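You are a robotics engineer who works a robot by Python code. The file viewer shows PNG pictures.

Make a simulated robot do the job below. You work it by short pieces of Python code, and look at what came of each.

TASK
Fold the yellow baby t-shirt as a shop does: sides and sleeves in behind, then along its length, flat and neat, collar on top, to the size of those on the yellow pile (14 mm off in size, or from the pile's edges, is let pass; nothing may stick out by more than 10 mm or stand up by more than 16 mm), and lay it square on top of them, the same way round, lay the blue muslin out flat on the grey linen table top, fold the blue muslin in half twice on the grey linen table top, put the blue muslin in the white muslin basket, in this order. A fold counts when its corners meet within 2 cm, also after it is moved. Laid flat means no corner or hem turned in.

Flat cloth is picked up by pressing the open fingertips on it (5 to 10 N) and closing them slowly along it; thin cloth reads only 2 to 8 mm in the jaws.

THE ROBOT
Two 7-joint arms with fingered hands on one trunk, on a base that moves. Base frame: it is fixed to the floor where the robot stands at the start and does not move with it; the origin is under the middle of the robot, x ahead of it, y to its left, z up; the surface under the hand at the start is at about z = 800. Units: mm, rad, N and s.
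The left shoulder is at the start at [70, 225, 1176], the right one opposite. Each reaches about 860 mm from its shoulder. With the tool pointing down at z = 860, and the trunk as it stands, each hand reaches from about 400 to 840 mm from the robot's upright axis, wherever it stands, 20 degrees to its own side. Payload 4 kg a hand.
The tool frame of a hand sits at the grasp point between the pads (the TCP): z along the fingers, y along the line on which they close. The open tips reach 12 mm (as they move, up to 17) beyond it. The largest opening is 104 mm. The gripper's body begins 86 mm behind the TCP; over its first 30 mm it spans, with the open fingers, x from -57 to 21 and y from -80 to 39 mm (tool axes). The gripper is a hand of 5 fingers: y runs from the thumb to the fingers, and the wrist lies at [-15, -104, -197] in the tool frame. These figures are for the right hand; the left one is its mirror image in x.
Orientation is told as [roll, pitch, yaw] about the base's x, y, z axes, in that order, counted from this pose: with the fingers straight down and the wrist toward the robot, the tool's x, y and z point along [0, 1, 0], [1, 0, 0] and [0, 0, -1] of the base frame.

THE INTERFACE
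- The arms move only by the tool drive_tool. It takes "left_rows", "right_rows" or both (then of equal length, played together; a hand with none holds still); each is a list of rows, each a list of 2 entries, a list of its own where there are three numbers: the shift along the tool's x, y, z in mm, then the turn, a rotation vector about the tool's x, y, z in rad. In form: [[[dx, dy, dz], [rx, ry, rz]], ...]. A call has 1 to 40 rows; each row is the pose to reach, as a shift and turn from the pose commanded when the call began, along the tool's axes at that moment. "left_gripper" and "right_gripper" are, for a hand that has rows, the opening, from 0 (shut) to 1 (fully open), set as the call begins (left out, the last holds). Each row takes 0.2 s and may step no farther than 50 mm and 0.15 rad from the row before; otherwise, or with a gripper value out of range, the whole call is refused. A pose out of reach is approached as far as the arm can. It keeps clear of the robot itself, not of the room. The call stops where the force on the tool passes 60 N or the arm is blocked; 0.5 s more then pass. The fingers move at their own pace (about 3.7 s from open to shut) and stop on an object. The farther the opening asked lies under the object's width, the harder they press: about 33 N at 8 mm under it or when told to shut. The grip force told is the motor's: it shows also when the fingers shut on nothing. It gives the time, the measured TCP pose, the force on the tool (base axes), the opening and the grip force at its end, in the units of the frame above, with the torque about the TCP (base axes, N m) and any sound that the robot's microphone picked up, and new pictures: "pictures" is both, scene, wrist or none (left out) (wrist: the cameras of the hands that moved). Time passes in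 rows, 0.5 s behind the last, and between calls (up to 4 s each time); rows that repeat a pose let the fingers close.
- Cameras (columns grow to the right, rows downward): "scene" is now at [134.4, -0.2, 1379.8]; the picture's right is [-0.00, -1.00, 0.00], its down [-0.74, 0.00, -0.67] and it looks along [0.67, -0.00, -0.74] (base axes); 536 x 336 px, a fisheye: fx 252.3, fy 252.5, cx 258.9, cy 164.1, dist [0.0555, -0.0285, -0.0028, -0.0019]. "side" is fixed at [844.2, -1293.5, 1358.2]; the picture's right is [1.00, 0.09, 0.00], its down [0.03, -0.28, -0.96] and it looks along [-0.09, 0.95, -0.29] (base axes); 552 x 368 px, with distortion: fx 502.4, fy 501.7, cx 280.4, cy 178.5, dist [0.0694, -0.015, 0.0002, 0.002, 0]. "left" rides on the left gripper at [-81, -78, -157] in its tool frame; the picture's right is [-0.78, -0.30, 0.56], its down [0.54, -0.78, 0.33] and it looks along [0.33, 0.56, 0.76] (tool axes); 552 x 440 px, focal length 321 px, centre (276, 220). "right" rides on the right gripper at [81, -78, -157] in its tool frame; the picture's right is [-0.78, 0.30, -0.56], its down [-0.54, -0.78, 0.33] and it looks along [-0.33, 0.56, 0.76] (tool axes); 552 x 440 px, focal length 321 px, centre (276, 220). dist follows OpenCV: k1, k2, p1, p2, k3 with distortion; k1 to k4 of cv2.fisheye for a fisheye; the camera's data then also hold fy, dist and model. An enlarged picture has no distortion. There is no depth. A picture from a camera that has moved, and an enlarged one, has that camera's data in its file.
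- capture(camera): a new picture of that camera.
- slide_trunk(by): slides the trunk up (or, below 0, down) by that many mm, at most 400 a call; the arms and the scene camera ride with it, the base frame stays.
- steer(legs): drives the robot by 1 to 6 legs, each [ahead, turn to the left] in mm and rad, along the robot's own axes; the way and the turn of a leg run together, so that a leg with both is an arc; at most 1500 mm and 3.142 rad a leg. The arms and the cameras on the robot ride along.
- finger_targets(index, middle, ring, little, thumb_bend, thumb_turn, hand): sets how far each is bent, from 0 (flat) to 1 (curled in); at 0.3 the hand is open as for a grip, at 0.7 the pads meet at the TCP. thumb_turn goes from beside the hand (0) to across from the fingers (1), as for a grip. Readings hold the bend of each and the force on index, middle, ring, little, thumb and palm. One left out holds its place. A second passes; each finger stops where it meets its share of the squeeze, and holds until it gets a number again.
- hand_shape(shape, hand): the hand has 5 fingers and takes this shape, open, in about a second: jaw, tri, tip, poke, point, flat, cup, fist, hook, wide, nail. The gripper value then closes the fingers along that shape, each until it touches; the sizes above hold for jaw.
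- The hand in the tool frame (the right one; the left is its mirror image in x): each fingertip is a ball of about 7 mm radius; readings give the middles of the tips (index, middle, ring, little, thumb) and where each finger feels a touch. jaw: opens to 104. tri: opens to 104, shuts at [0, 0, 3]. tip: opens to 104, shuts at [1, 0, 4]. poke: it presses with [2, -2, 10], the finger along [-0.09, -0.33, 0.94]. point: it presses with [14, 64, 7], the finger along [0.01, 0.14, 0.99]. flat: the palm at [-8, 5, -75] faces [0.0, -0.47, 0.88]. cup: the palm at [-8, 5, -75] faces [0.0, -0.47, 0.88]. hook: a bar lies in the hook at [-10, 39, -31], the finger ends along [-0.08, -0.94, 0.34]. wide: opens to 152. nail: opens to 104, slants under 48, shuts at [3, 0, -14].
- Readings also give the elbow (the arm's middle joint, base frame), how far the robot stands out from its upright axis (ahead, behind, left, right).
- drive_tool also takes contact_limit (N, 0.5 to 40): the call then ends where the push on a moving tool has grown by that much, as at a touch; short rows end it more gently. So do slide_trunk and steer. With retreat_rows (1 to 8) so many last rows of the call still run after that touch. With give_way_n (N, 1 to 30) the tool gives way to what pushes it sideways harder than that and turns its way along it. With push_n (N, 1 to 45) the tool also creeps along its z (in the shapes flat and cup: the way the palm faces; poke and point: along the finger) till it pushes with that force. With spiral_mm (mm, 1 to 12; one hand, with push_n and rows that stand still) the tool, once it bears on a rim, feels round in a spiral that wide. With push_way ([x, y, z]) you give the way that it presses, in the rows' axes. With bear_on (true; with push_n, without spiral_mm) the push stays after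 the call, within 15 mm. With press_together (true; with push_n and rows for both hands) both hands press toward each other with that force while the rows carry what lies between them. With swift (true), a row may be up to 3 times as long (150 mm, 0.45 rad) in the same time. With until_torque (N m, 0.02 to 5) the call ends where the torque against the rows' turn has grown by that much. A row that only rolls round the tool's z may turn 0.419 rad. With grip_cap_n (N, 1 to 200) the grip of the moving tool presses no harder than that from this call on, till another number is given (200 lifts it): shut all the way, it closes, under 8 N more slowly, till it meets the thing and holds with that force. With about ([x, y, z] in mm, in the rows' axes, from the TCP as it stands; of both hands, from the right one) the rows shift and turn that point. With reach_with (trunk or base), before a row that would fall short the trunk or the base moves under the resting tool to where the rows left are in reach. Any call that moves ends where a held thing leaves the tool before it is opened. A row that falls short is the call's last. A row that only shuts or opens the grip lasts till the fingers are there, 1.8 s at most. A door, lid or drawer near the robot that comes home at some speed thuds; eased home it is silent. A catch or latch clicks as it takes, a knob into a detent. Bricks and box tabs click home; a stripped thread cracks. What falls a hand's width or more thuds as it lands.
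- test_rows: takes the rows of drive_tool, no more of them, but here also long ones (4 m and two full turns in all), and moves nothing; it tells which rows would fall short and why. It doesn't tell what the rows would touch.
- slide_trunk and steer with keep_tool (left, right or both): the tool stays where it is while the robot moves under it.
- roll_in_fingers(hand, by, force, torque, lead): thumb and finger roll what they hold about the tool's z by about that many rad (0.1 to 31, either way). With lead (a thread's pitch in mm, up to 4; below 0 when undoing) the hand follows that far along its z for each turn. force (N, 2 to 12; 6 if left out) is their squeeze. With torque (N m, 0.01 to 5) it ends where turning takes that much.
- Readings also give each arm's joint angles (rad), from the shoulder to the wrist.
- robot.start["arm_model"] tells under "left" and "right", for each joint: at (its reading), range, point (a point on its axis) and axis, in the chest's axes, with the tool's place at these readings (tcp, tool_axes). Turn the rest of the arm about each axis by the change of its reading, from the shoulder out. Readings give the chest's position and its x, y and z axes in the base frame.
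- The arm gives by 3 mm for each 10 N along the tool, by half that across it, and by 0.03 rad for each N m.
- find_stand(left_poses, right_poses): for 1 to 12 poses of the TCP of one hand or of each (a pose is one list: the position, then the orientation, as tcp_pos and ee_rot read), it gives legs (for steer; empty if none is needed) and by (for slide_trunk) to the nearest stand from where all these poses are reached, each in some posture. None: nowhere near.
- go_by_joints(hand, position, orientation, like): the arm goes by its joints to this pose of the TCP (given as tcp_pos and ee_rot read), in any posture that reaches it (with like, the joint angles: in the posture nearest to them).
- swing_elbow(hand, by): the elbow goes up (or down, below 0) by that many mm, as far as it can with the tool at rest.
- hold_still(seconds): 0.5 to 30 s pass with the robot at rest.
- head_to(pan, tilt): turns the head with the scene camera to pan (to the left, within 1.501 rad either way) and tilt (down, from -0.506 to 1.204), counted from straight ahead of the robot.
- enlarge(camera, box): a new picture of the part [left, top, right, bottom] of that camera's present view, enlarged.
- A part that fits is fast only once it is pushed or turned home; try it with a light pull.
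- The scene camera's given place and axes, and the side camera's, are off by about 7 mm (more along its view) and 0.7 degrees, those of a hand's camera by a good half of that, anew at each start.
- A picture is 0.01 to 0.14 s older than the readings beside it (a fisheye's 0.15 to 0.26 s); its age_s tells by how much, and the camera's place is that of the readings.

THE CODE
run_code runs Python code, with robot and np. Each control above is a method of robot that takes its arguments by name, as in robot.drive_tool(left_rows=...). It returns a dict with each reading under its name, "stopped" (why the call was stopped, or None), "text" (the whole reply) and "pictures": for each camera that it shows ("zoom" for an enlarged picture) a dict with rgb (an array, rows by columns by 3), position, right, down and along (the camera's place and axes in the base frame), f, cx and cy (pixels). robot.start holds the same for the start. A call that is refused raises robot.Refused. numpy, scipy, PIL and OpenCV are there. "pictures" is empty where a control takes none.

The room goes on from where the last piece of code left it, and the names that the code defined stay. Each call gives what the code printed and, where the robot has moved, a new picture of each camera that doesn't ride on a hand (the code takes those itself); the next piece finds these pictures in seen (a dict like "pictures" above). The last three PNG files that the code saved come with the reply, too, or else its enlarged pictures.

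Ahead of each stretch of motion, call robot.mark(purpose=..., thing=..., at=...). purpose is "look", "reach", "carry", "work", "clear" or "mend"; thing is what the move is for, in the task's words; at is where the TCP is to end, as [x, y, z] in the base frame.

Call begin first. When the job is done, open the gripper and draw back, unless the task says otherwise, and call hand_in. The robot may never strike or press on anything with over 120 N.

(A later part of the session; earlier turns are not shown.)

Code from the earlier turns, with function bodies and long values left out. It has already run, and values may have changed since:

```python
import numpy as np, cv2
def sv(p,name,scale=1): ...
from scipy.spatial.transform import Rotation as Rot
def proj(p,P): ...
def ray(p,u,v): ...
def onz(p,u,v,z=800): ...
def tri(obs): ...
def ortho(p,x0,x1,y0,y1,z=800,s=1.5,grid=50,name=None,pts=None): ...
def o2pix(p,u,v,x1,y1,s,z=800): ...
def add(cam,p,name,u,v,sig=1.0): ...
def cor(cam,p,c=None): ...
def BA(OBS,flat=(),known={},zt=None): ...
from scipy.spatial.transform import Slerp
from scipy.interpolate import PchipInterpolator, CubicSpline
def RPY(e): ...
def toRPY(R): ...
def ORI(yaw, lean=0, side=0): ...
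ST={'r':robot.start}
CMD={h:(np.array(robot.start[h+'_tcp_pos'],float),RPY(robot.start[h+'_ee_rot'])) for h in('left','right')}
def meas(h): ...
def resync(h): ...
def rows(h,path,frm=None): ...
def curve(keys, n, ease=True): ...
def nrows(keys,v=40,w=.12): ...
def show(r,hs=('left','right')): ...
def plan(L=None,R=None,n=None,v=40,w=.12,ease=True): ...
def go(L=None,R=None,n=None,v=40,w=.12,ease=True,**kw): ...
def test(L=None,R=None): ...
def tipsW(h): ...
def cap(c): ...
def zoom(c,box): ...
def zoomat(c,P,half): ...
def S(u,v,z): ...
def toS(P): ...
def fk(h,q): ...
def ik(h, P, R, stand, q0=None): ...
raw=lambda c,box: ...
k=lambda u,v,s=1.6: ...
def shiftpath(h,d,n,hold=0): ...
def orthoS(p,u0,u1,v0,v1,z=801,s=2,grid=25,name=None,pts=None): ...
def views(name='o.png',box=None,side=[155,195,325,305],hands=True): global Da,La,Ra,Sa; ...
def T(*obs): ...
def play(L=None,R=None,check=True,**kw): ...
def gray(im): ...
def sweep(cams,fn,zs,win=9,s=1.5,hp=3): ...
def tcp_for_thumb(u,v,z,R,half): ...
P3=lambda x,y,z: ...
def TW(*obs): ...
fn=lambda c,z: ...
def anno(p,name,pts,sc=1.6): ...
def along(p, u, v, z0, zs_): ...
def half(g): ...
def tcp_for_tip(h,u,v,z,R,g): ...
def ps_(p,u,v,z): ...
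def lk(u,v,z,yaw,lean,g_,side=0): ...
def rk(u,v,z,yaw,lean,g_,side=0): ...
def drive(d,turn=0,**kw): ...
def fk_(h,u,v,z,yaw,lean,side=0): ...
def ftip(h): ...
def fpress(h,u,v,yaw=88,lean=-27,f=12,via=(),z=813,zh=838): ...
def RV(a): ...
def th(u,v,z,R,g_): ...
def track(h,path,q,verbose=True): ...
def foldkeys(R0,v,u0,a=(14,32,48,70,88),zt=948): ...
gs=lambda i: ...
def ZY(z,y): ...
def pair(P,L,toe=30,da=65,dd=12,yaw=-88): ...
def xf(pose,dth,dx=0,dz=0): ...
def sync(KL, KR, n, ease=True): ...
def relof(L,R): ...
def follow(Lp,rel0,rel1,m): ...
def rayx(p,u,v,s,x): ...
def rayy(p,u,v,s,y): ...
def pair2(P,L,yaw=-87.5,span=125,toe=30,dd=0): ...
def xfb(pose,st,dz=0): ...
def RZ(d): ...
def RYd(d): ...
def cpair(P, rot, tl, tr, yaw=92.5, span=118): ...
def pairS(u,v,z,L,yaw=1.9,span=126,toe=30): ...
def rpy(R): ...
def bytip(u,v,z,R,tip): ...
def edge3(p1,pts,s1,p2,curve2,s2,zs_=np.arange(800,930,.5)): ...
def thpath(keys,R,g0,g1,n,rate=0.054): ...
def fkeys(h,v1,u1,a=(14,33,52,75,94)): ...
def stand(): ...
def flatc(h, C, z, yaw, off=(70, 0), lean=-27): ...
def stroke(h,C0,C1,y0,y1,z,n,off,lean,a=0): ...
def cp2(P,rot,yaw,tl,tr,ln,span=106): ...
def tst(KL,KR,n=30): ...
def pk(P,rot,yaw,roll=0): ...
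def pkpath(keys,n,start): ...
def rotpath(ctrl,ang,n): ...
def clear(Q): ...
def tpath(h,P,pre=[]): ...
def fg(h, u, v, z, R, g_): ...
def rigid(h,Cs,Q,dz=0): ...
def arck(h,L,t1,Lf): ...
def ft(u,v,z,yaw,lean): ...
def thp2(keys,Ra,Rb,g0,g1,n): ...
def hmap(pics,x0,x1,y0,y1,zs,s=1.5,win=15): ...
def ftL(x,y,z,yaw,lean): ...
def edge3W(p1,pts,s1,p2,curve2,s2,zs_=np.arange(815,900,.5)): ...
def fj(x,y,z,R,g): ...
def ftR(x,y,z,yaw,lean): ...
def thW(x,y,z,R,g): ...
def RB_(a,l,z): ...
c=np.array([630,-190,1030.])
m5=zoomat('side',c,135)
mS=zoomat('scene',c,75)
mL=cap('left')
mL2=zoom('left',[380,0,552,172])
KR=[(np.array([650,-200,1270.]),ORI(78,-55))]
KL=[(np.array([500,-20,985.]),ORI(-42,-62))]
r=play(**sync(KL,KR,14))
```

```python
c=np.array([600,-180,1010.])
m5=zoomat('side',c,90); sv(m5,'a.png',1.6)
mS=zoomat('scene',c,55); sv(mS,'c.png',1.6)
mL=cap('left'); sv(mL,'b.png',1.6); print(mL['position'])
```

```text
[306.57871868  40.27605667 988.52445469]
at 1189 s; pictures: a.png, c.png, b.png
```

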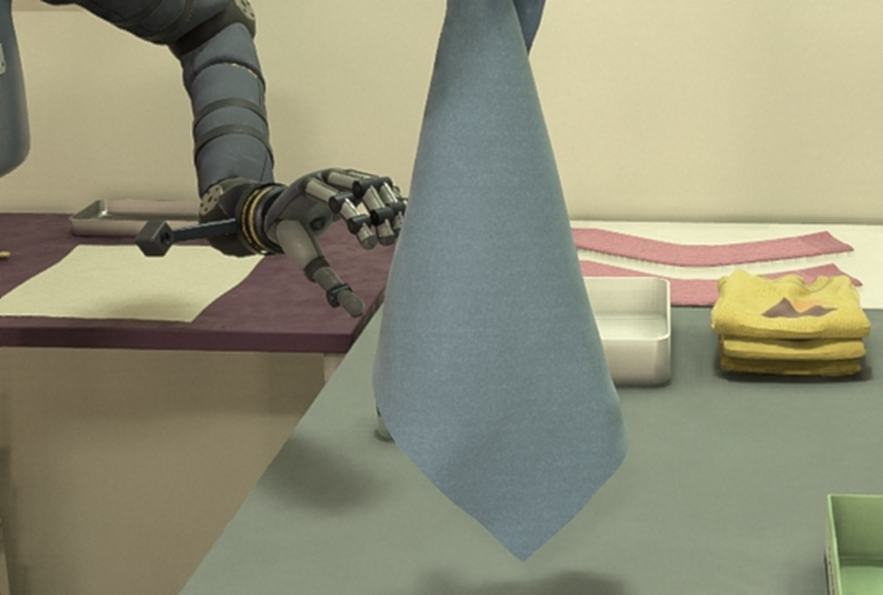

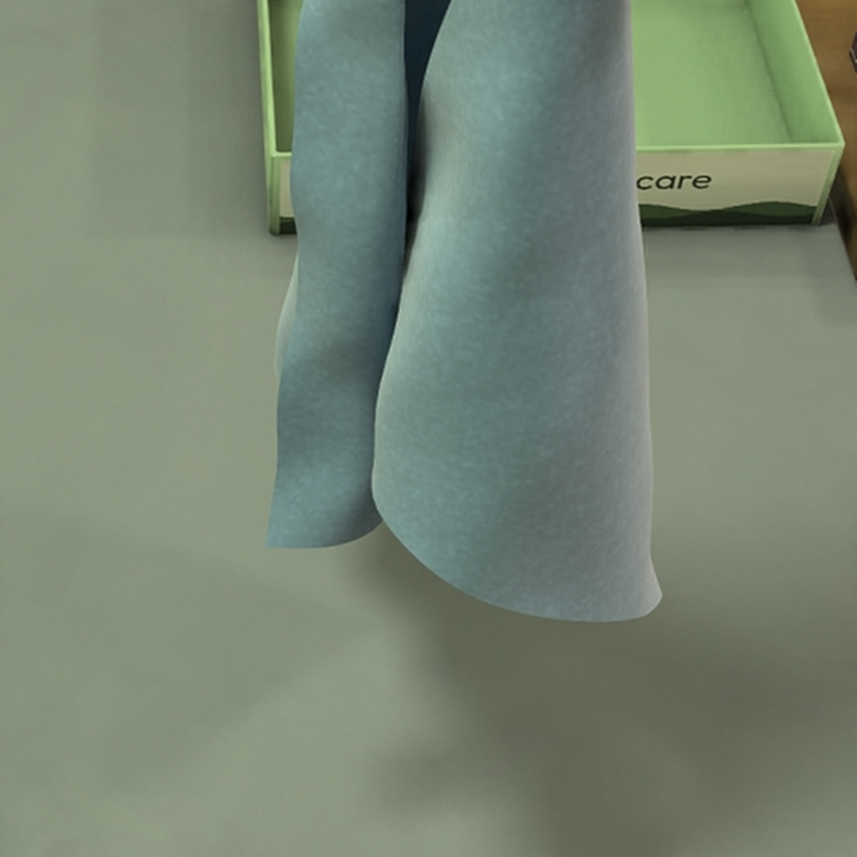

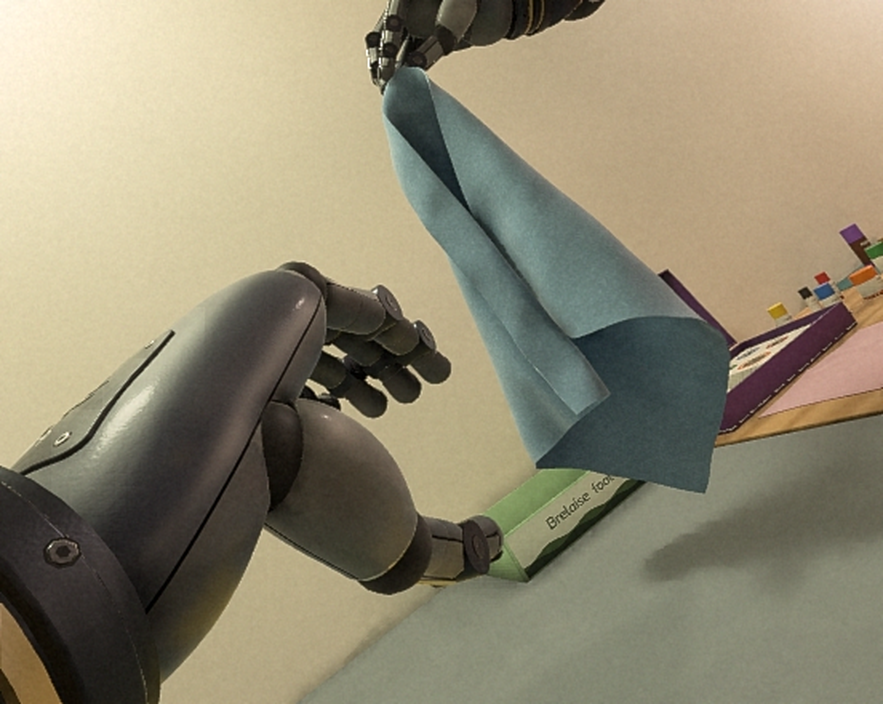

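```python
mS=zoomat('scene',[600,-150,985],30); sv(mS,'a.png',1.6)
mL=zoomat('left',[600,-150,985],75); sv(mL,'b.png',1.6)
print(ST['r']['time'])
```

```text
1187.4
at 1189 s; pictures: a.png, b.png
```

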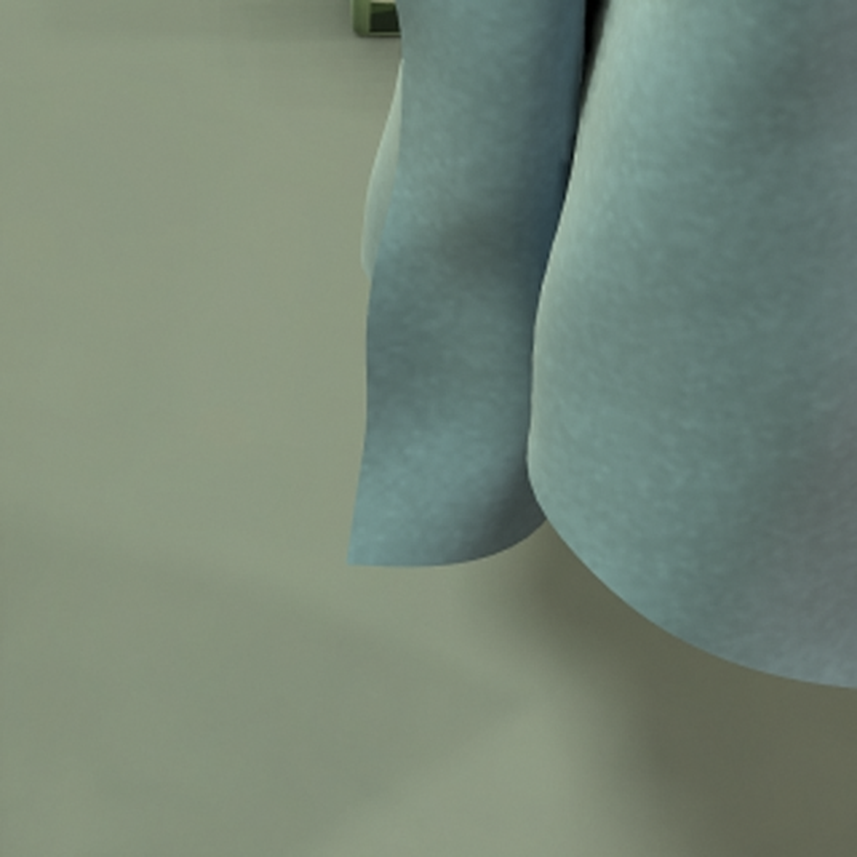

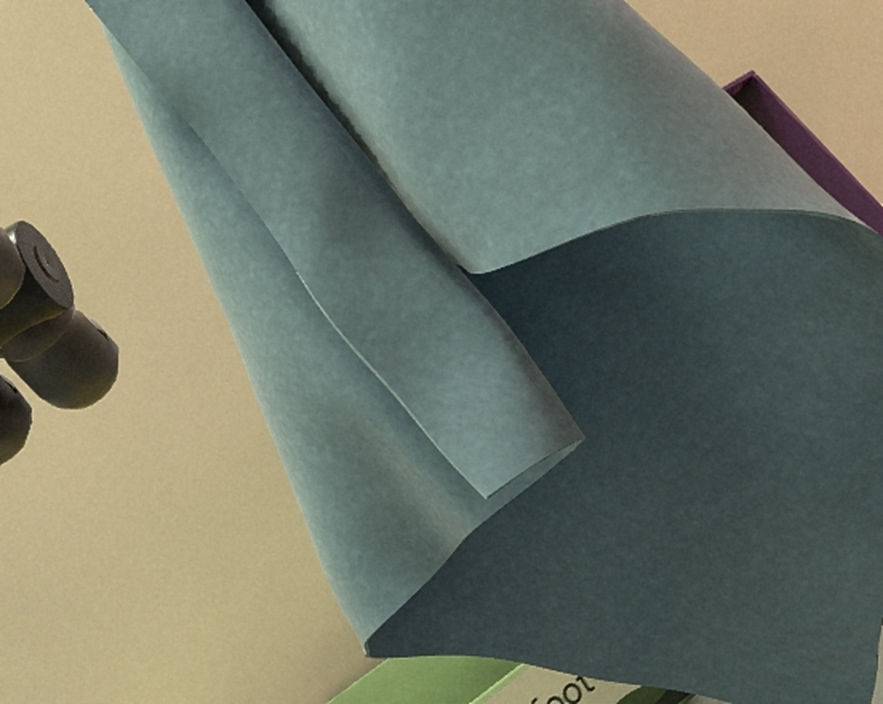

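```python
print('D',TW((mL,486,497,1.6),(mS,349,563,1.6)))
zs_=np.arange(900,1150,.5)
edge3W(mS,[(349,563),(358,500),(366,420),(367,330),(375,260),(395,200)],1.6,mL,[(486,497),(440,445),(390,390),(335,328),(298,272),(240,195),(190,125),(130,60),(90,5)],1.6,zs_)
edge3W(mS,[(400,565),(450,565),(500,555),(530,537)],1.6,mL,[(486,497),(530,470),(560,450),(583,438)],1.6,zs_)
edge3W(mS,[(530,480),(560,540),(620,595),(700,645)],1.6,mL,[(465,272),(490,271),(560,243),(640,216),(720,208),(820,213),(883,235)],1.6,zs_)
print('far fold',TW((mL,368,655,1.6),(mS,364,265,1.6)))
```

```text
D (array([ 591.7, -134.9,  954.1]), array([0.5, 0.5]))
(349, 563) [ 591. -135.  954.] 2.8
(358, 500) [ 599. -137.  964.] 0.4
(366, 420) [ 606. -138.  980.] 0.3
(367, 330) [ 612. -138. 1000.] 0.2
(375, 260) [ 615. -139. 1016.] 0.2
(395, 200) [ 622. -143. 1024.] 0.5
(400, 565) [ 591. -145.  954.] 0.2
(450, 565) [ 591. -155.  954.] 0.7
(500, 555) [ 594. -164.  953.] 0.6
(530, 537) [ 599. -170.  952.] 3.1
(530, 480) [ 582. -167.  994.] 0.4
(560, 540) [ 571. -172.  992.] 0.9
(620, 595) [ 561. -182.  988.] 0.8
(700, 645) [ 556. -197.  981.] 0.7
far fold (array([ 690.1, -138. ,  925.1]), array([1.5, 1.5]))
at 1189 s; pictures: none, as the robot has not moved
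```

```python
def RZY(z,y):
    z=np.array(z,float); z/=np.linalg.norm(z); y=np.array(y,float); y-=z*(y@z); y/=np.linalg.norm(y); return np.stack([np.cross(y,z),y,z],1)
Rd=RZY([-0.05,-0.96,-0.24],[0.96,0,-0.28]); gd=.3
G0=np.array([602.,-151,973])-Rd@[0,0,3.5]
pre=G0-Rd[:,2]*48
print(Rd.round(2),G0,pre)
P=curve([CMD['left'],(np.array([560,-50,990.]),Slerp([0,1],Rot.from_matrix([CMD['left'][1],Rd]))(0.6).as_matrix()),(pre,Rd)],15)
print(tpath('left',P+[(G0,Rd)]))
robot.mark(purpose='reach',thing='blue muslin',at=pre.round().tolist())
r=play(L=P,lg=gd); print(r['left_elbow']); print(tipsW('left').round(0))
mS=zoomat('scene',[600,-130,975],34); sv(mS,'a.png',1.6)
mL=zoomat('left',[600,-135,965],95); sv(mL,'b.png',1.6)
```

```text
[[-0.27  0.96 -0.05]
 [ 0.25  0.02 -0.97]
 [-0.93 -0.28 -0.24]] [ 602.17662357 -147.6088275   973.84779313] [ 604.59888964 -101.10131891  985.47467027]
['every row is in reach']
t 1192.7 stopped None
  left [604.9, -100.5, 985.9] [-1.32  0.28  0.02] F [-2.0, 0.9, 0.8] w 32.2 g 0.1 ff [0.1, 0.0, 0.1, 0.1, 0.0, 0.0]
[361.1, 350.0, 1139.0]
[[ 627. -105.  984.]
 [ 623. -101.  969.]
 [ 620.  -93.  955.]
 [ 618.  -78.  942.]
 [ 583. -103.  991.]]
at 1193 s; pictures: scene, side, a.png, b.png
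```

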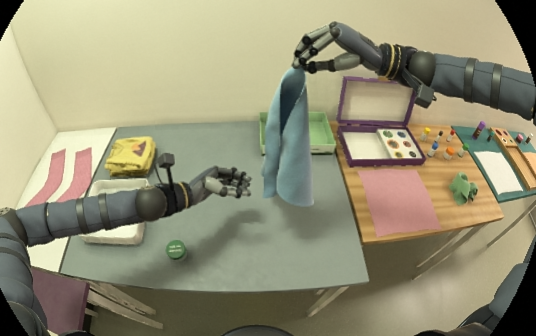

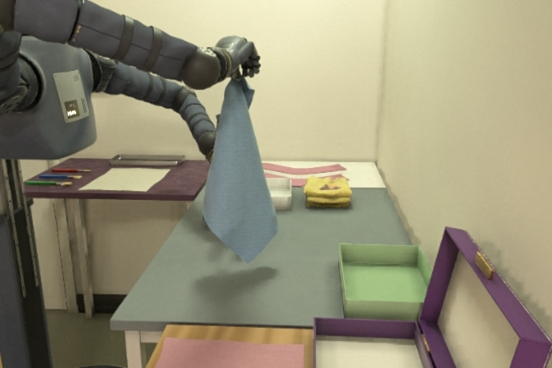

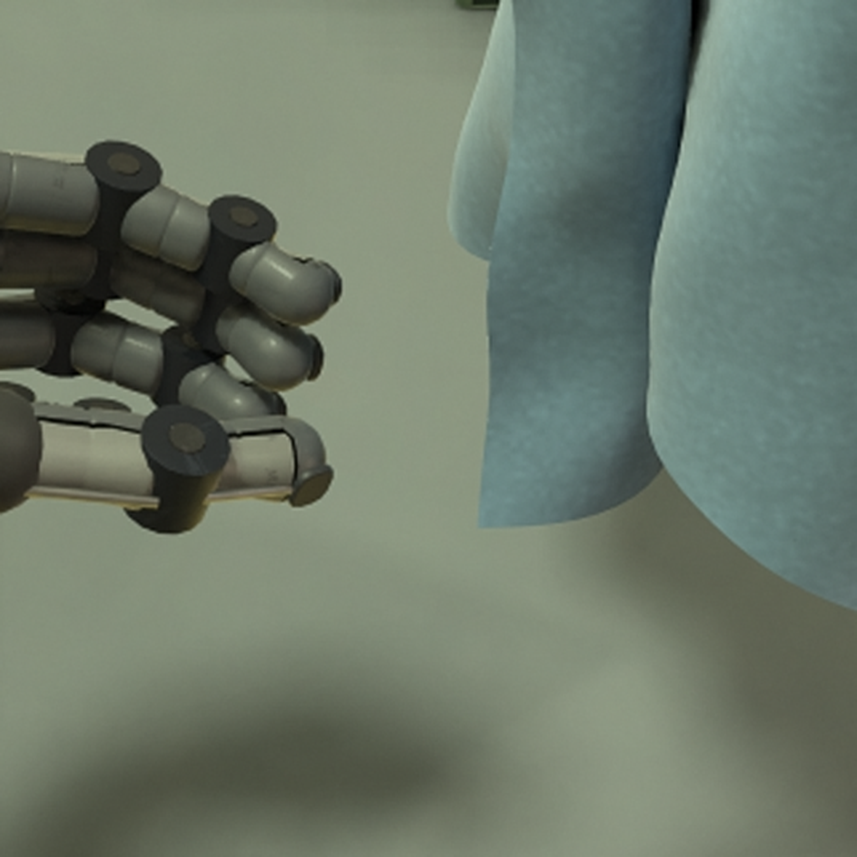

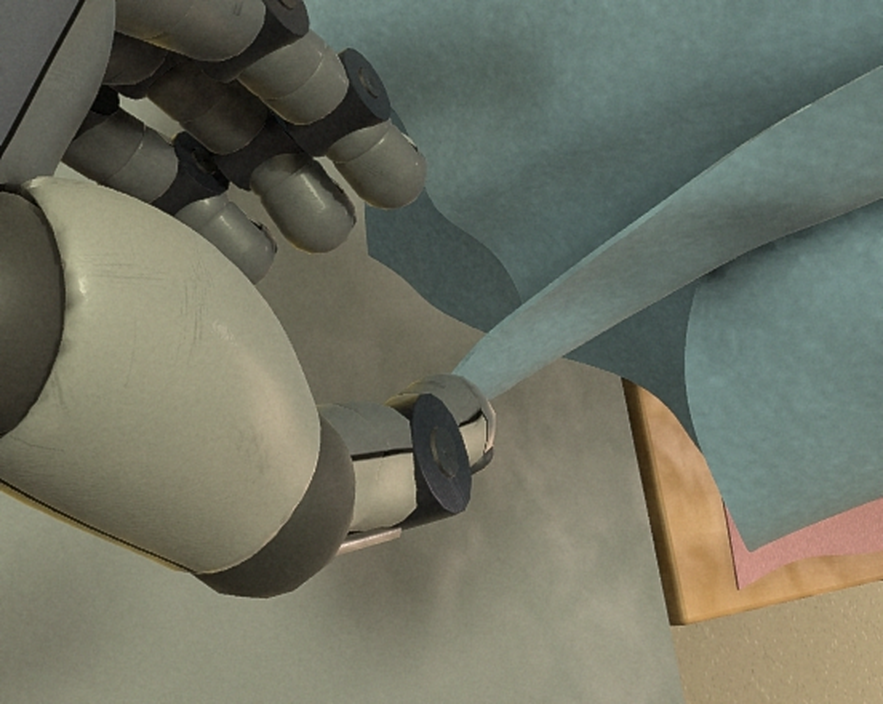

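```python
edge3W(mS,[(479,527),(484,470),(488,400),(488,320),(490,260),(505,190)],1.6,mL,[(425,405),(455,370),(480,340),(520,305),(600,248),(700,178),(790,115),(883,65)],1.6,zs_)
for t in tipsW('left')+Rd[:,2]*48: print(t.round(0),((proj(mL,t)+.5)*1.6).round(0),((proj(mS,t)+.5)*1.6).round(0))
```

```text
(479, 527) [ 591. -140.  952.] 3.0
(484, 470) [ 598. -141.  962.] 0.4
(488, 400) [ 604. -142.  976.] 0.8
(488, 320) [ 610. -142.  994.] 0.7
(490, 260) [ 613. -142. 1008.] 0.7
(505, 190) [ 618. -144. 1022.] 0.6
[ 625. -152.  973.] [511. 231.] [537. 329.]
[ 621. -148.  957.] [447. 266.] [515. 392.]
[ 618. -140.  943.] [377. 293.] [474. 446.]
[ 616. -125.  931.] [287. 310.] [400. 489.]
[ 580. -150.  980.] [565. 445.] [532. 494.]
at 1193 s; pictures: none, as the robot has not moved
```

```python
G0=np.array([601.,-157,971])-Rd@[0,0,3.5]
robot.mark(purpose='reach',thing='blue muslin',at=G0.round().tolist())
r=play(L=curve([CMD['left'],(G0,Rd)],6))
mL0=zoomat('left',G0,85); sv(mL0,'c.png',1.6)
r=play(L=[(G0,Rd)]*6,lg=0,grip_cap_n=12); print(tipsW('left').round(0))
mS=zoomat('scene',[600,-150,975],34); sv(mS,'a.png',1.6)
mL=zoomat('left',G0,85); sv(mL,'b.png',1.6)
```

```text
t 1194.4 stopped None
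  left [601.1, -153.5, 971.7] [-1.32  0.28  0.02] F [-1.7, 2.7, -0.2] w 32.2 g 0.1 ff [0.1, 0.1, 0.0, 0.1, 0.0, 0.0]
t 1197.5 stopped None
  left [601.0, -153.3, 971.8] [-1.32  0.28  0.02] F [-1.7, 2.8, -0.2] w 0.0 g 12.0 ff [0.0, 0.0, 0.0, 0.1, 0.0, 0.0]
[[ 607. -160.  976.]
 [ 599. -155.  960.]
 [ 592. -147.  946.]
 [ 593. -131.  935.]
 [ 595. -158.  974.]]
at 1198 s; pictures: scene, side, c.png, a.png, b.png
```

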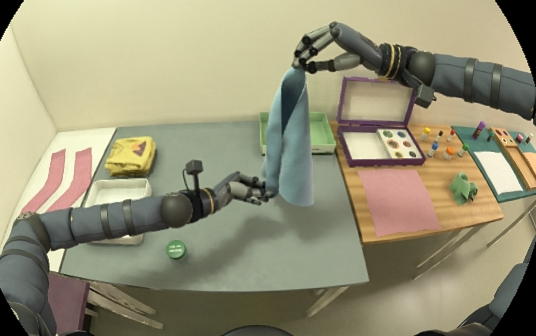

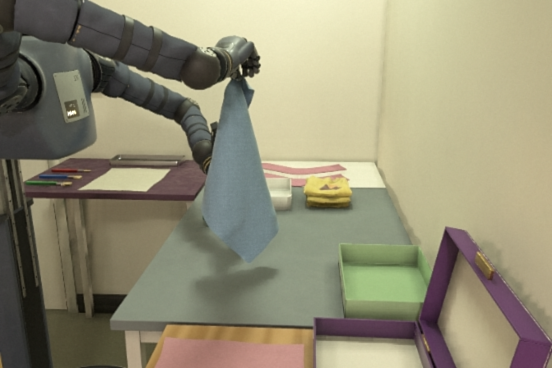

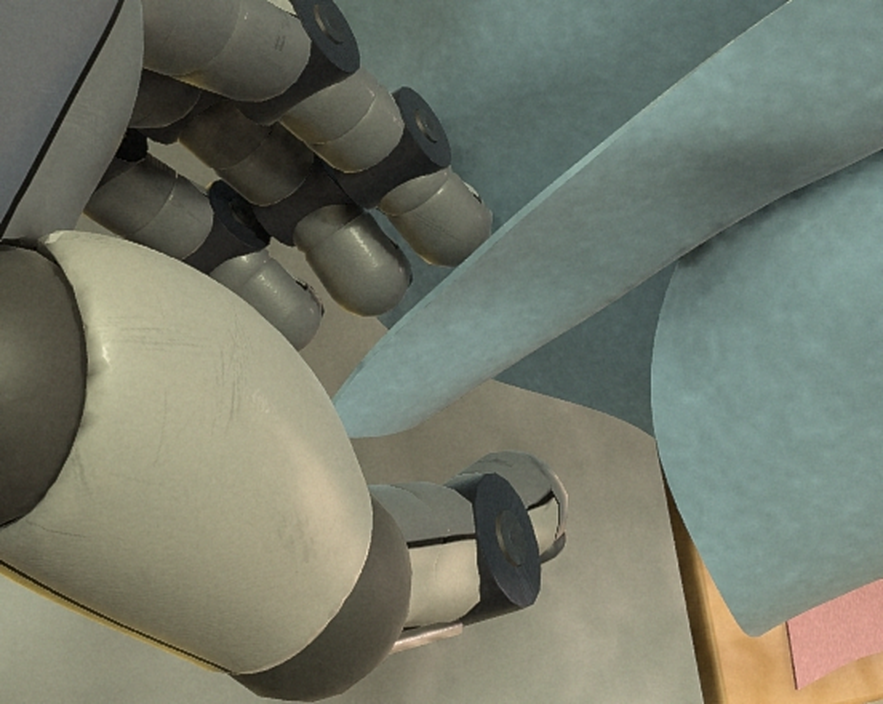

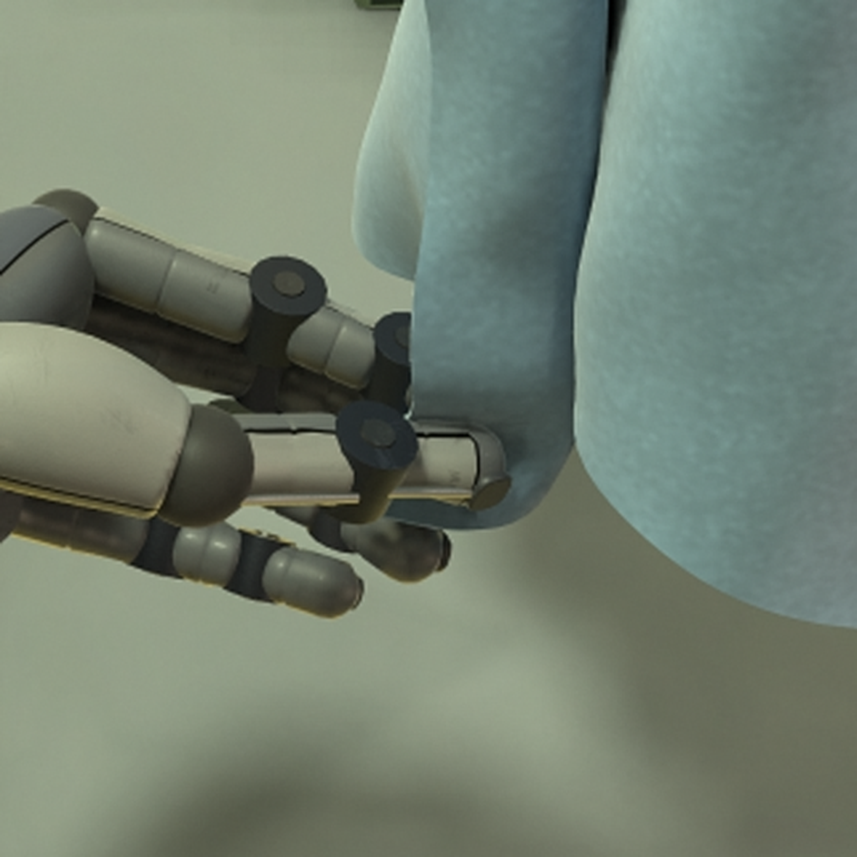

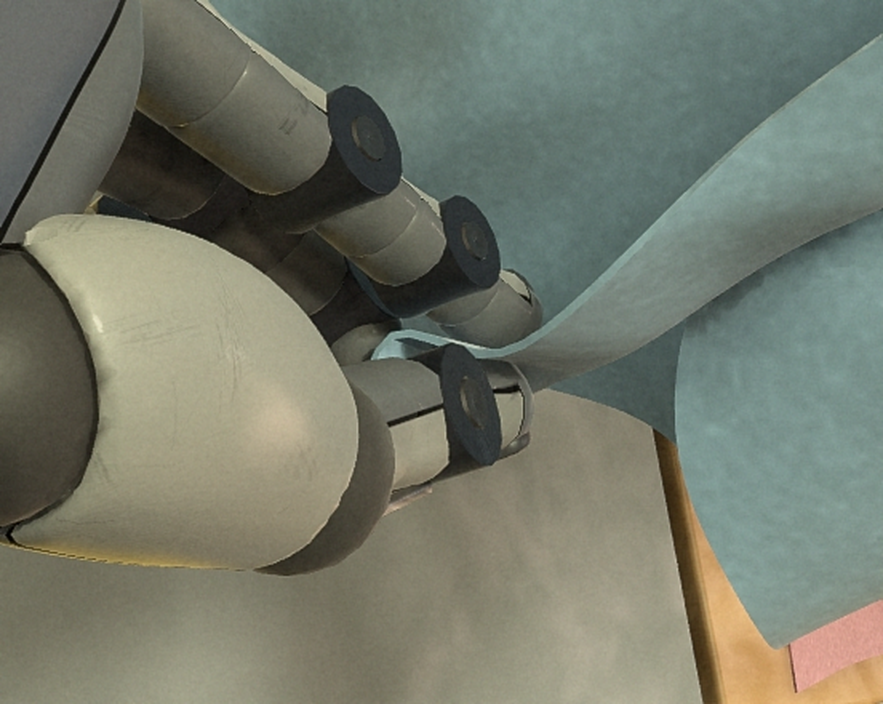

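```python
def slerp(Ra,Rb,t): return Slerp([0,1],Rot.from_matrix([Ra,Rb]))(np.clip(t,0,1)).as_matrix()
pL0,RL0=CMD['left']; pR0,RR0=CMD['right']
pL1=np.array([470,-2,1165.]); pR1=np.array([470,-299,1139.])
RL1=ORI(-35,-50); RR1=ORI(62,-50)
n=22; s=np.arange(1,n+1)/n; s=0.45*s+0.55*(0.5-0.5*np.cos(np.pi*s))
d0=pL0-pR0; d1=pL1-pR1; 
PL=[];PR=[]
for t in s:
    pr_=pR0+(pR1-pR0)*np.array([t,t,t**1.5])
    u=d0/np.linalg.norm(d0)*(1-t)+d1/np.linalg.norm(d1)*t; u/=np.linalg.norm(u)
    Ln=np.linalg.norm(d0)*(1-t)+np.linalg.norm(d1)*t-14*np.sin(np.pi*t)
    PR.append((pr_,slerp(RR0,RR1,t))); PL.append((pr_+u*Ln,slerp(RL0,RL1,t)))
print(np.linalg.norm(d0),np.linalg.norm(d1),[p.round(0) for p,_ in PL[::4]])
test(L=PL,R=PR);
```

```text
305.6641971781137 298.1358750637031 [array([ 597., -149.,  974.]), array([ 574., -115.,  985.]), array([ 543.,  -54., 1018.]), array([ 515.,   -2., 1084.]), array([ 491.,    8., 1139.]), array([ 473.,   -0., 1163.])]
left hand would fall short: row 13, 14, 15, 16, 17, 18, 19, 20, 21, 22 (row 13: joint 4 at its end (1 is at the shoulder); short by 19.0 mm and 0.087 rad; the last pose is in reach with the trunk moved by -250.0 mm; with reach_with the robot looks for a place from which the rows are in reach)
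left fingertips at the last pose, as now bent (base frame): [[471.0, -13.0, 1166.0], [479.0, 5.0, 1163.0], [485.0, 21.0, 1164.0], [488.0, 38.0, 1174.0], [468.0, -2.0, 1157.0]]
right fingertips at the last pose, as now bent (base frame): [[468.0, -290.0, 1139.0], [482.0, -299.0, 1138.0], [495.0, -312.0, 1139.0], [504.0, -326.0, 1147.0], [469.0, -300.0, 1131.0]]
at 1198 s; pictures: scene, side
```

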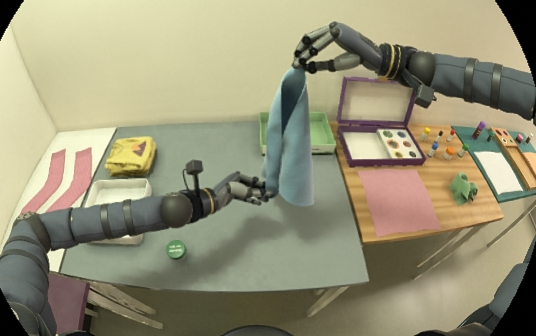

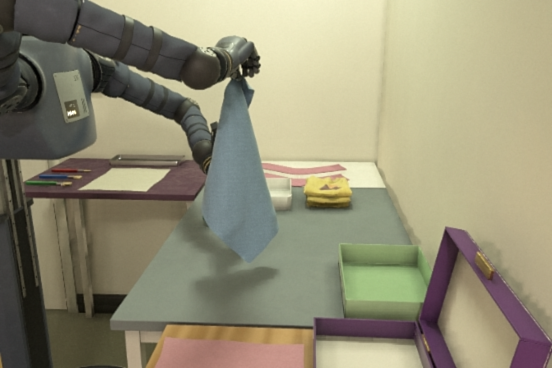

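```python
def spread(pL1,pR1,RL1,RR1,ctrlR,n=30):
    K=np.array([pR0]+ctrlR+[pR1],float); d=np.r_[0,np.cumsum(np.linalg.norm(np.diff(K,axis=0),axis=1))]; f=PchipInterpolator(d/d[-1],K)
    s=np.arange(1,n+1)/n; s=0.5*s+0.5*(0.5-0.5*np.cos(np.pi*s)); d1=pL1-pR1; PL=[];PR=[]
    for t in s:
        a=min(1,t/0.5); a=a*a*(3-2*a)*.6+a*.4
        u=d0/np.linalg.norm(d0)*(1-a)+d1/np.linalg.norm(d1)*a; u/=np.linalg.norm(u)
        Ln=np.linalg.norm(d0)*(1-a)+np.linalg.norm(d1)*a-14*np.sin(np.pi*a)
        PR.append((f(t),slerp(RR0,RR1,t))); PL.append((f(t)+u*Ln,slerp(RL0,RL1,min(1,t/.6))))
    return PL,PR
PL,PR=spread(np.array([378,-4,905.]),np.array([378,-301,880.]),ORI(-30,-45),ORI(58,-45),[[660,-270,1190],[610,-301,1070],[490,-301,950]])
print([p.round(0) for p,_ in PL[::3]])
test(L=PL,R=PR);
```

```text
[array([ 604., -157.,  967.]), array([ 611., -153.,  952.]), array([ 619., -106.,  958.]), array([ 625.,  -30., 1016.]), array([ 612.,   -7., 1071.]), array([ 578.,   -4., 1053.]), array([ 528.,   -4., 1005.]), array([478.,  -4., 966.]), array([434.,  -4., 936.]), array([397.,  -4., 915.])]
right hand would fall short: row 20, 21, 22, 23, 24, 25, 26, 27, 28, 29, 30 (row 20: joint 1 at its end (1 is at the shoulder); short by 13.0 mm and 0.0 rad; another posture of the arm reaches the last pose; with reach_with the robot looks for a place from which the rows are in reach)
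left fingertips at the last pose, as now bent (base frame): [[380.0, -15.0, 905.0], [386.0, 4.0, 903.0], [391.0, 20.0, 904.0], [393.0, 37.0, 915.0], [376.0, -4.0, 897.0]]
right fingertips at the last pose, as now bent (base frame): [[376.0, -292.0, 880.0], [390.0, -302.0, 879.0], [401.0, -316.0, 880.0], [410.0, -330.0, 889.0], [377.0, -303.0, 872.0]]
at 1198 s; pictures: scene, side
```

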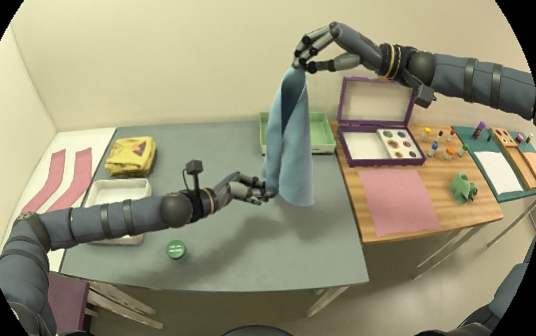

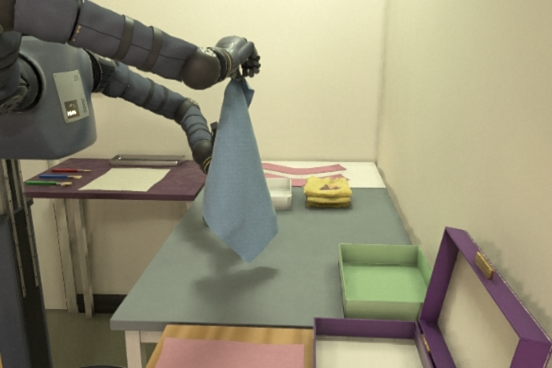

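```python
robot.mark(purpose='carry',thing='blue muslin',at=[378,-301,880])
r=robot.swing_elbow(hand='right',by=-230); ST['r']=r; show(r); print(r['right_elbow'],r['right_joint angles'])
test(L=PL,R=PR);
```

```text
t 1198.6 stopped None
  left [601.1, -153.6, 971.8] [-1.32  0.28  0.02] F [-1.8, 2.6, 0.0] w 0.0 g 11.6 ff [0.1, 0.0, 0.0, 0.0, 0.1, 0.0]
  right [650.5, -200.2, 1269.5] [ 0.01 -0.96  1.36] F [-0.1, -1.3, -1.7] w 0.0 g 12.3 ff [0.0, 0.0, 0.0, 0.1, 0.0, 0.0]
[376.0, -610.0, 1331.0] [-1.138, 2.178, 1.121, 1.747, 0.45, 0.654, 1.319]
right hand would fall short: row 20, 21, 22, 23, 24, 25, 26, 27, 28, 29, 30 (row 20: joint 1 at its end (1 is at the shoulder); short by 13.0 mm and 0.0 rad; another posture of the arm reaches the last pose; with reach_with the robot looks for a place from which the rows are in reach)
left fingertips at the last pose, as now bent (base frame): [[380.0, -15.0, 905.0], [386.0, 4.0, 903.0], [391.0, 20.0, 904.0], [393.0, 37.0, 915.0], [376.0, -4.0, 897.0]]
right fingertips at the last pose, as now bent (base frame): [[376.0, -292.0, 880.0], [390.0, -302.0, 879.0], [401.0, -316.0, 880.0], [410.0, -330.0, 889.0], [377.0, -303.0, 872.0]]
at 1199 s; pictures: scene, side
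```

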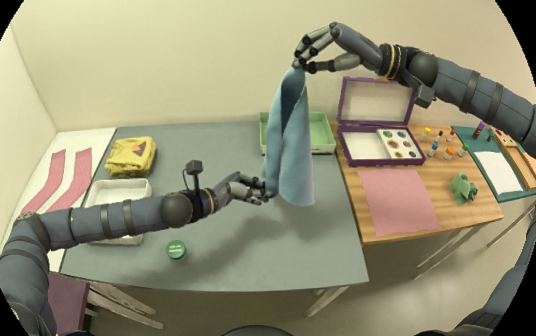

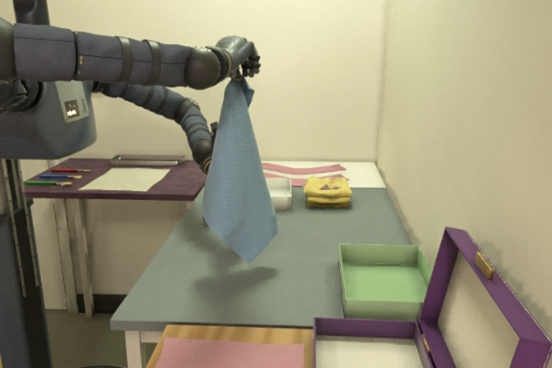

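```python
AM=robot.start['arm_model']
for h in ('right','left'):
    print(h,{k_:v for k_,v in AM[h].items() if k_!='joints'} if isinstance(AM[h],dict) else AM[h])
    for j in AM[h].get('joints',[]): print('  ',j)
print(ST['r']['left_joint angles'],ST['r']['chest position'],ST['r']['chest axes'])
```

```text
right {'at': [1.77256, 0.90897, -1.48213, 2.09666, 1.20358, -1.48004, 1.19433], 'range': [[-1.15192, 2.96706], [-0.40143, 2.56563], [-2.56563, 2.56563], [0.03491, 2.51327], [-2.86234, 2.86234], [-2.00713, 2.00713], [-3.00197, 3.00197]], 'point': [[69.8, -155.0, 0.1], [69.8, -225.0, 0.1], [129.4, -303.1, 12.3], [283.5, -473.1, 45.6], [336.0, -388.8, 65.1], [409.4, -193.7, 96.6], [442.5, -193.7, 52.6]], 'axis': [[0.0, -1.0, 0.0], [0.2006, 0.0, -0.9797], [0.602, -0.7889, 0.1233], [-0.2682, -0.0544, 0.9618], [0.3482, 0.9254, 0.1495], [0.742, -0.3695, 0.5593], [0.602, 0.0003, -0.7985]], 'slides': [False, False, False, False, False, False, False], 'tcp': [513.9, -178.6, -100.6], 'tool_axes': [[0.0015, 1.0, 0.0015], [1.0, -0.0015, 0.0003], [0.0003, 0.0015, -1.0]]}
left {'at': [1.27793, 0.79762, -0.74997, 1.88461, 1.00409, -1.78216, 0.75957], 'range': [[-1.15192, 2.96706], [-0.40143, 2.56563], [-2.56563, 2.56563], [0.03491, 2.51327], [-2.86234, 2.86234], [-2.00713, 2.00713], [-3.00197, 3.00197]], 'point': [[69.8, 155.0, 0.1], [69.8, 225.0, 0.1], [136.0, 295.8, -19.9], [304.0, 451.6, -55.2], [364.4, 395.5, 3.4], [456.9, 253.5, 128.8], [490.1, 253.5, 84.9]], 'axis': [[0.0, -1.0, 0.0], [0.2885, 0.0, 0.9575], [-0.6687, -0.7157, 0.2015], [0.3048, -0.511, -0.8037], [-0.4387, 0.6737, -0.5947], [-0.5496, -0.7247, -0.4155], [-0.6032, 0.0001, 0.7976]], 'slides': [False, False, False, False, False, False, False], 'tcp': [561.7, 238.5, -68.3], 'tool_axes': [[0.0005, 1.0, 0.0003], [1.0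, -0.0005, 0.0017], [0.0017, 0.0003, -1.0]]}
[0.93, 0.763, -1.511, 1.927, 0.105, -0.286, 2.609] [112.4, -127.8, 1253.9] [[0.9999, 0.0123, -0.0003], [-0.0123, 0.9999, 0.0004], [0.0003, -0.0004, 1.0]]
at 1199 s; pictures: none, as the robot has not moved
```

```python
pR0,RR0=CMD['right']
for ctrl in ([[600,-330,1240],[520,-400,1150],[450,-380,1020]],
             [[580,-330,1260],[500,-400,1200],[440,-400,1060]],
             [[600,-330,1220],[540,-400,1120],[460,-380,1000]],
             [[600,-330,1250],[520,-440,1200],[450,-430,1060],[400,-350,940]],
             [[560,-300,1240],[470,-330,1150],[420,-320,1020]]):
    for RR1 in (ORI(58,-45),):
        PL,PR=spread(np.array([378,-4,905.]),np.array([378,-301,880.]),ORI(-30,-45),RR1,ctrl,n=34)
        t=robot.test_rows(left_rows=rows('left',PL),right_rows=rows('right',PR)); print(ctrl,[l[:200] for l in t['text'].split('\n') if 'fingertips' not in l])
```

```text
[[600, -330, 1240], [520, -400, 1150], [450, -380, 1020]] ['left hand would fall short: row 13, 14, 15, 16, 17, 18, 19, 20, 21, 22, 23, 24, 25, 26, 27, 28, 29, 30, 31, 32, 33, 34 (row 13: joint 4 at its end (1 is at the shoulder); short by 10.0 mm and 0.035 ra']
[[580, -330, 1260], [500, -400, 1200], [440, -400, 1060]] ['left hand would fall short: row 11, 12, 13, 14, 15, 16, 17, 18, 19, 20, 21, 22, 23, 24, 25, 26, 27, 28, 29, 30, 31, 32, 33, 34 (row 11: joint 4 at its end (1 is at the shoulder); short by 4.0 mm and 0']
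[[600, -330, 1220], [540, -400, 1120], [460, -380, 1000]] ['left hand would fall short: row 15, 16, 17, 18, 19, 20, 21, 22, 23, 24, 25, 26, 27, 28, 29, 30, 31, 32, 33, 34 (row 15: joint 4 at its end (1 is at the shoulder); short by 12.0 mm and 0.105 rad; anoth']
[[600, -330, 1250], [520, -440, 1200], [450, -430, 1060], [400, -350, 940]] ['left hand would fall short: row 13, 14, 15, 16, 17, 18, 19, 20, 21, 22, 23, 24, 25, 26, 27, 28, 29, 30, 31, 32, 33, 34 (row 13: joint 4 at its end (1 is at the shoulder); short by 21.0 mm and 0.07 rad']
[[560, -300, 1240], [470, -330, 1150], [420, -320, 1020]] ['left hand would fall short: row 11, 12, 13, 14, 15, 16, 17, 18, 19, 20, 21, 22, 23, 24, 25, 26, 27, 28, 29, 30, 31, 32, 33, 34 (row 11: joint 4 at its end (1 is at the shoulder); short by 21.0 mm and ']
at 1199 s; pictures: scene, side
```

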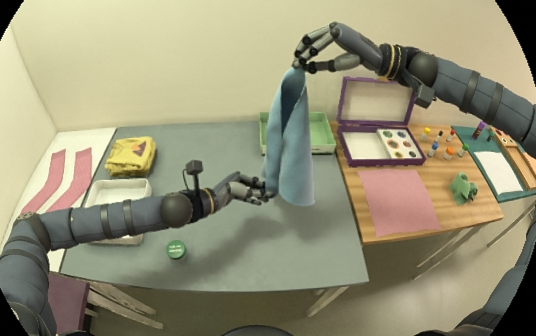

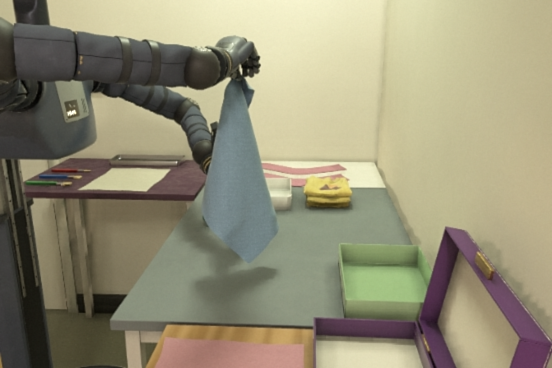

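```python
RL1=ORI(-30,-45); RR1=ORI(58,-45)
def mk(ctrlR,ctrlL,n):
    KR=[(np.array(p,float),slerp(RR0,RR1,t)) for p,t in zip(ctrlR,(.3,.6,.85,1))]
    KL=[(np.array(p,float),slerp(RL0,RL1,t)) for p,t in zip(ctrlL,(.15,.45,.8,1))]
    return sync(KL,KR,n)
ctrlR=[[585,-290,1232],[490,-345,1135],[425,-325,1000],[378,-301,880]]
ctrlL=[[580,-150,972],[520,-110,965],[435,-45,935],[378,-4,905]]
PP=mk(ctrlR,ctrlL,30)
print([round(float(np.linalg.norm(a[0]-b[0]))) for a,b in zip(PP['L'],PP['R'])])
FL=[(np.array([500,-4,890.]),ORI(-25,-35)),(np.array([650,-4,865.]),ORI(-20,-15)),(np.array([800,-4,822.]),ORI(-15,0))]
FR=[(np.array([480,-301,880.]),RR1),(np.array([624,-301,865.]),RR1),(np.array([774,-301,825.]),ORI(58,-42))]
t=robot.test_rows(left_rows=rows('left',PP['L']+FL),right_rows=rows('right',PP['R']+FR)); print(t['text'])
```

```text
[305, 304, 303, 302, 300, 299, 297, 295, 293, 292, 292, 292, 293, 292, 290, 288, 287, 286, 286, 287, 287, 288, 289, 290, 292, 293, 294, 296, 297, 298]
every row is in reach
left fingertips at the last pose, as now bent (base frame): [[803.0, -13.0, 817.0], [804.0, 6.0, 818.0], [806.0, 22.0, 822.0], [813.0, 37.0, 834.0], [793.0, -3.0, 818.0]]
right fingertips at the last pose, as now bent (base frame): [[772.0, -292.0, 824.0], [786.0, -302.0, 823.0], [797.0, -316.0, 825.0], [806.0, -330.0, 834.0], [772.0, -303.0, 817.0]]
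at 1199 s; pictures: scene, side
```

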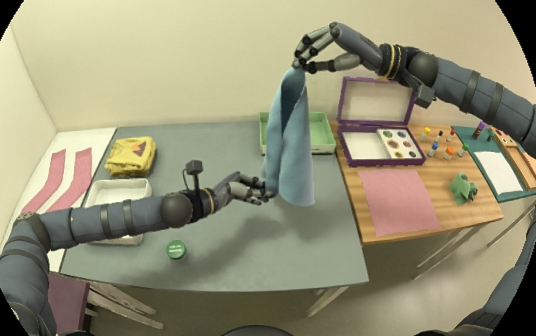

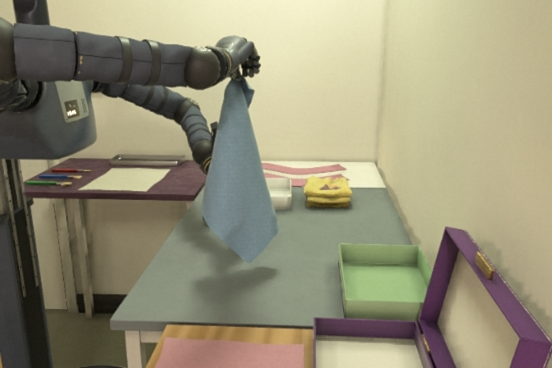

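```python
robot.mark(purpose='work',thing='blue muslin',at=[378,-301,880])
r=play(**PP); print(r['right_elbow'],r['right_joint angles'],r['left_elbow'])
```

```text
t 1205.4 stopped None
  left [378.1, -4.2, 904.7] [-0.   -0.78 -0.52] F [0.3, -0.7, 1.1] w 0.0 g 12.1 ff [0.1, 0.0, 0.1, 0.0, 0.1, 0.0]
  right [377.7, -300.6, 879.7] [ 0.   -0.78  1.01] F [-1.5, -0.9, -0.7] w 0.0 g 12.4 ff [0.1, 0.0, 0.0, 0.0, 0.1, 0.0]
[4.0, -561.0, 1073.0] [-0.871, 0.674, 0.098, 2.112, -0.831, 0.735, 1.176] [224.0, 392.0, 1109.0]
at 1206 s; pictures: scene, side
```

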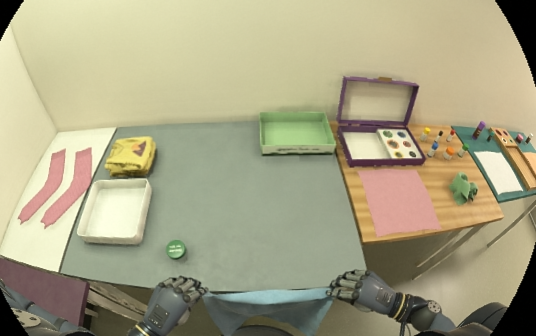

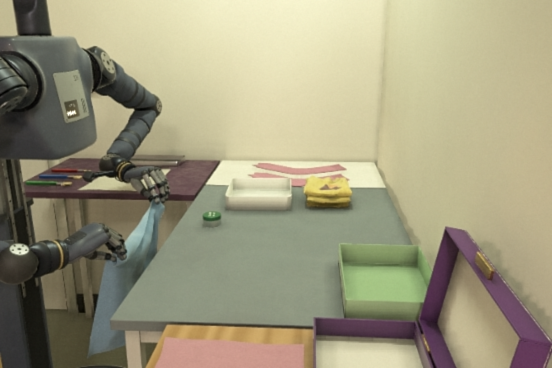

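```python
c=np.array([390,-150,800.])
m5=zoomat('side',c,100); sv(m5,'a.png',1.6)
mL=cap('left'); sv(mL,'b.png',1.6)
mR=cap('right'); sv(mR,'c.png',1.6)
```

```text
at 1209 s; pictures: a.png, b.png, c.png
```

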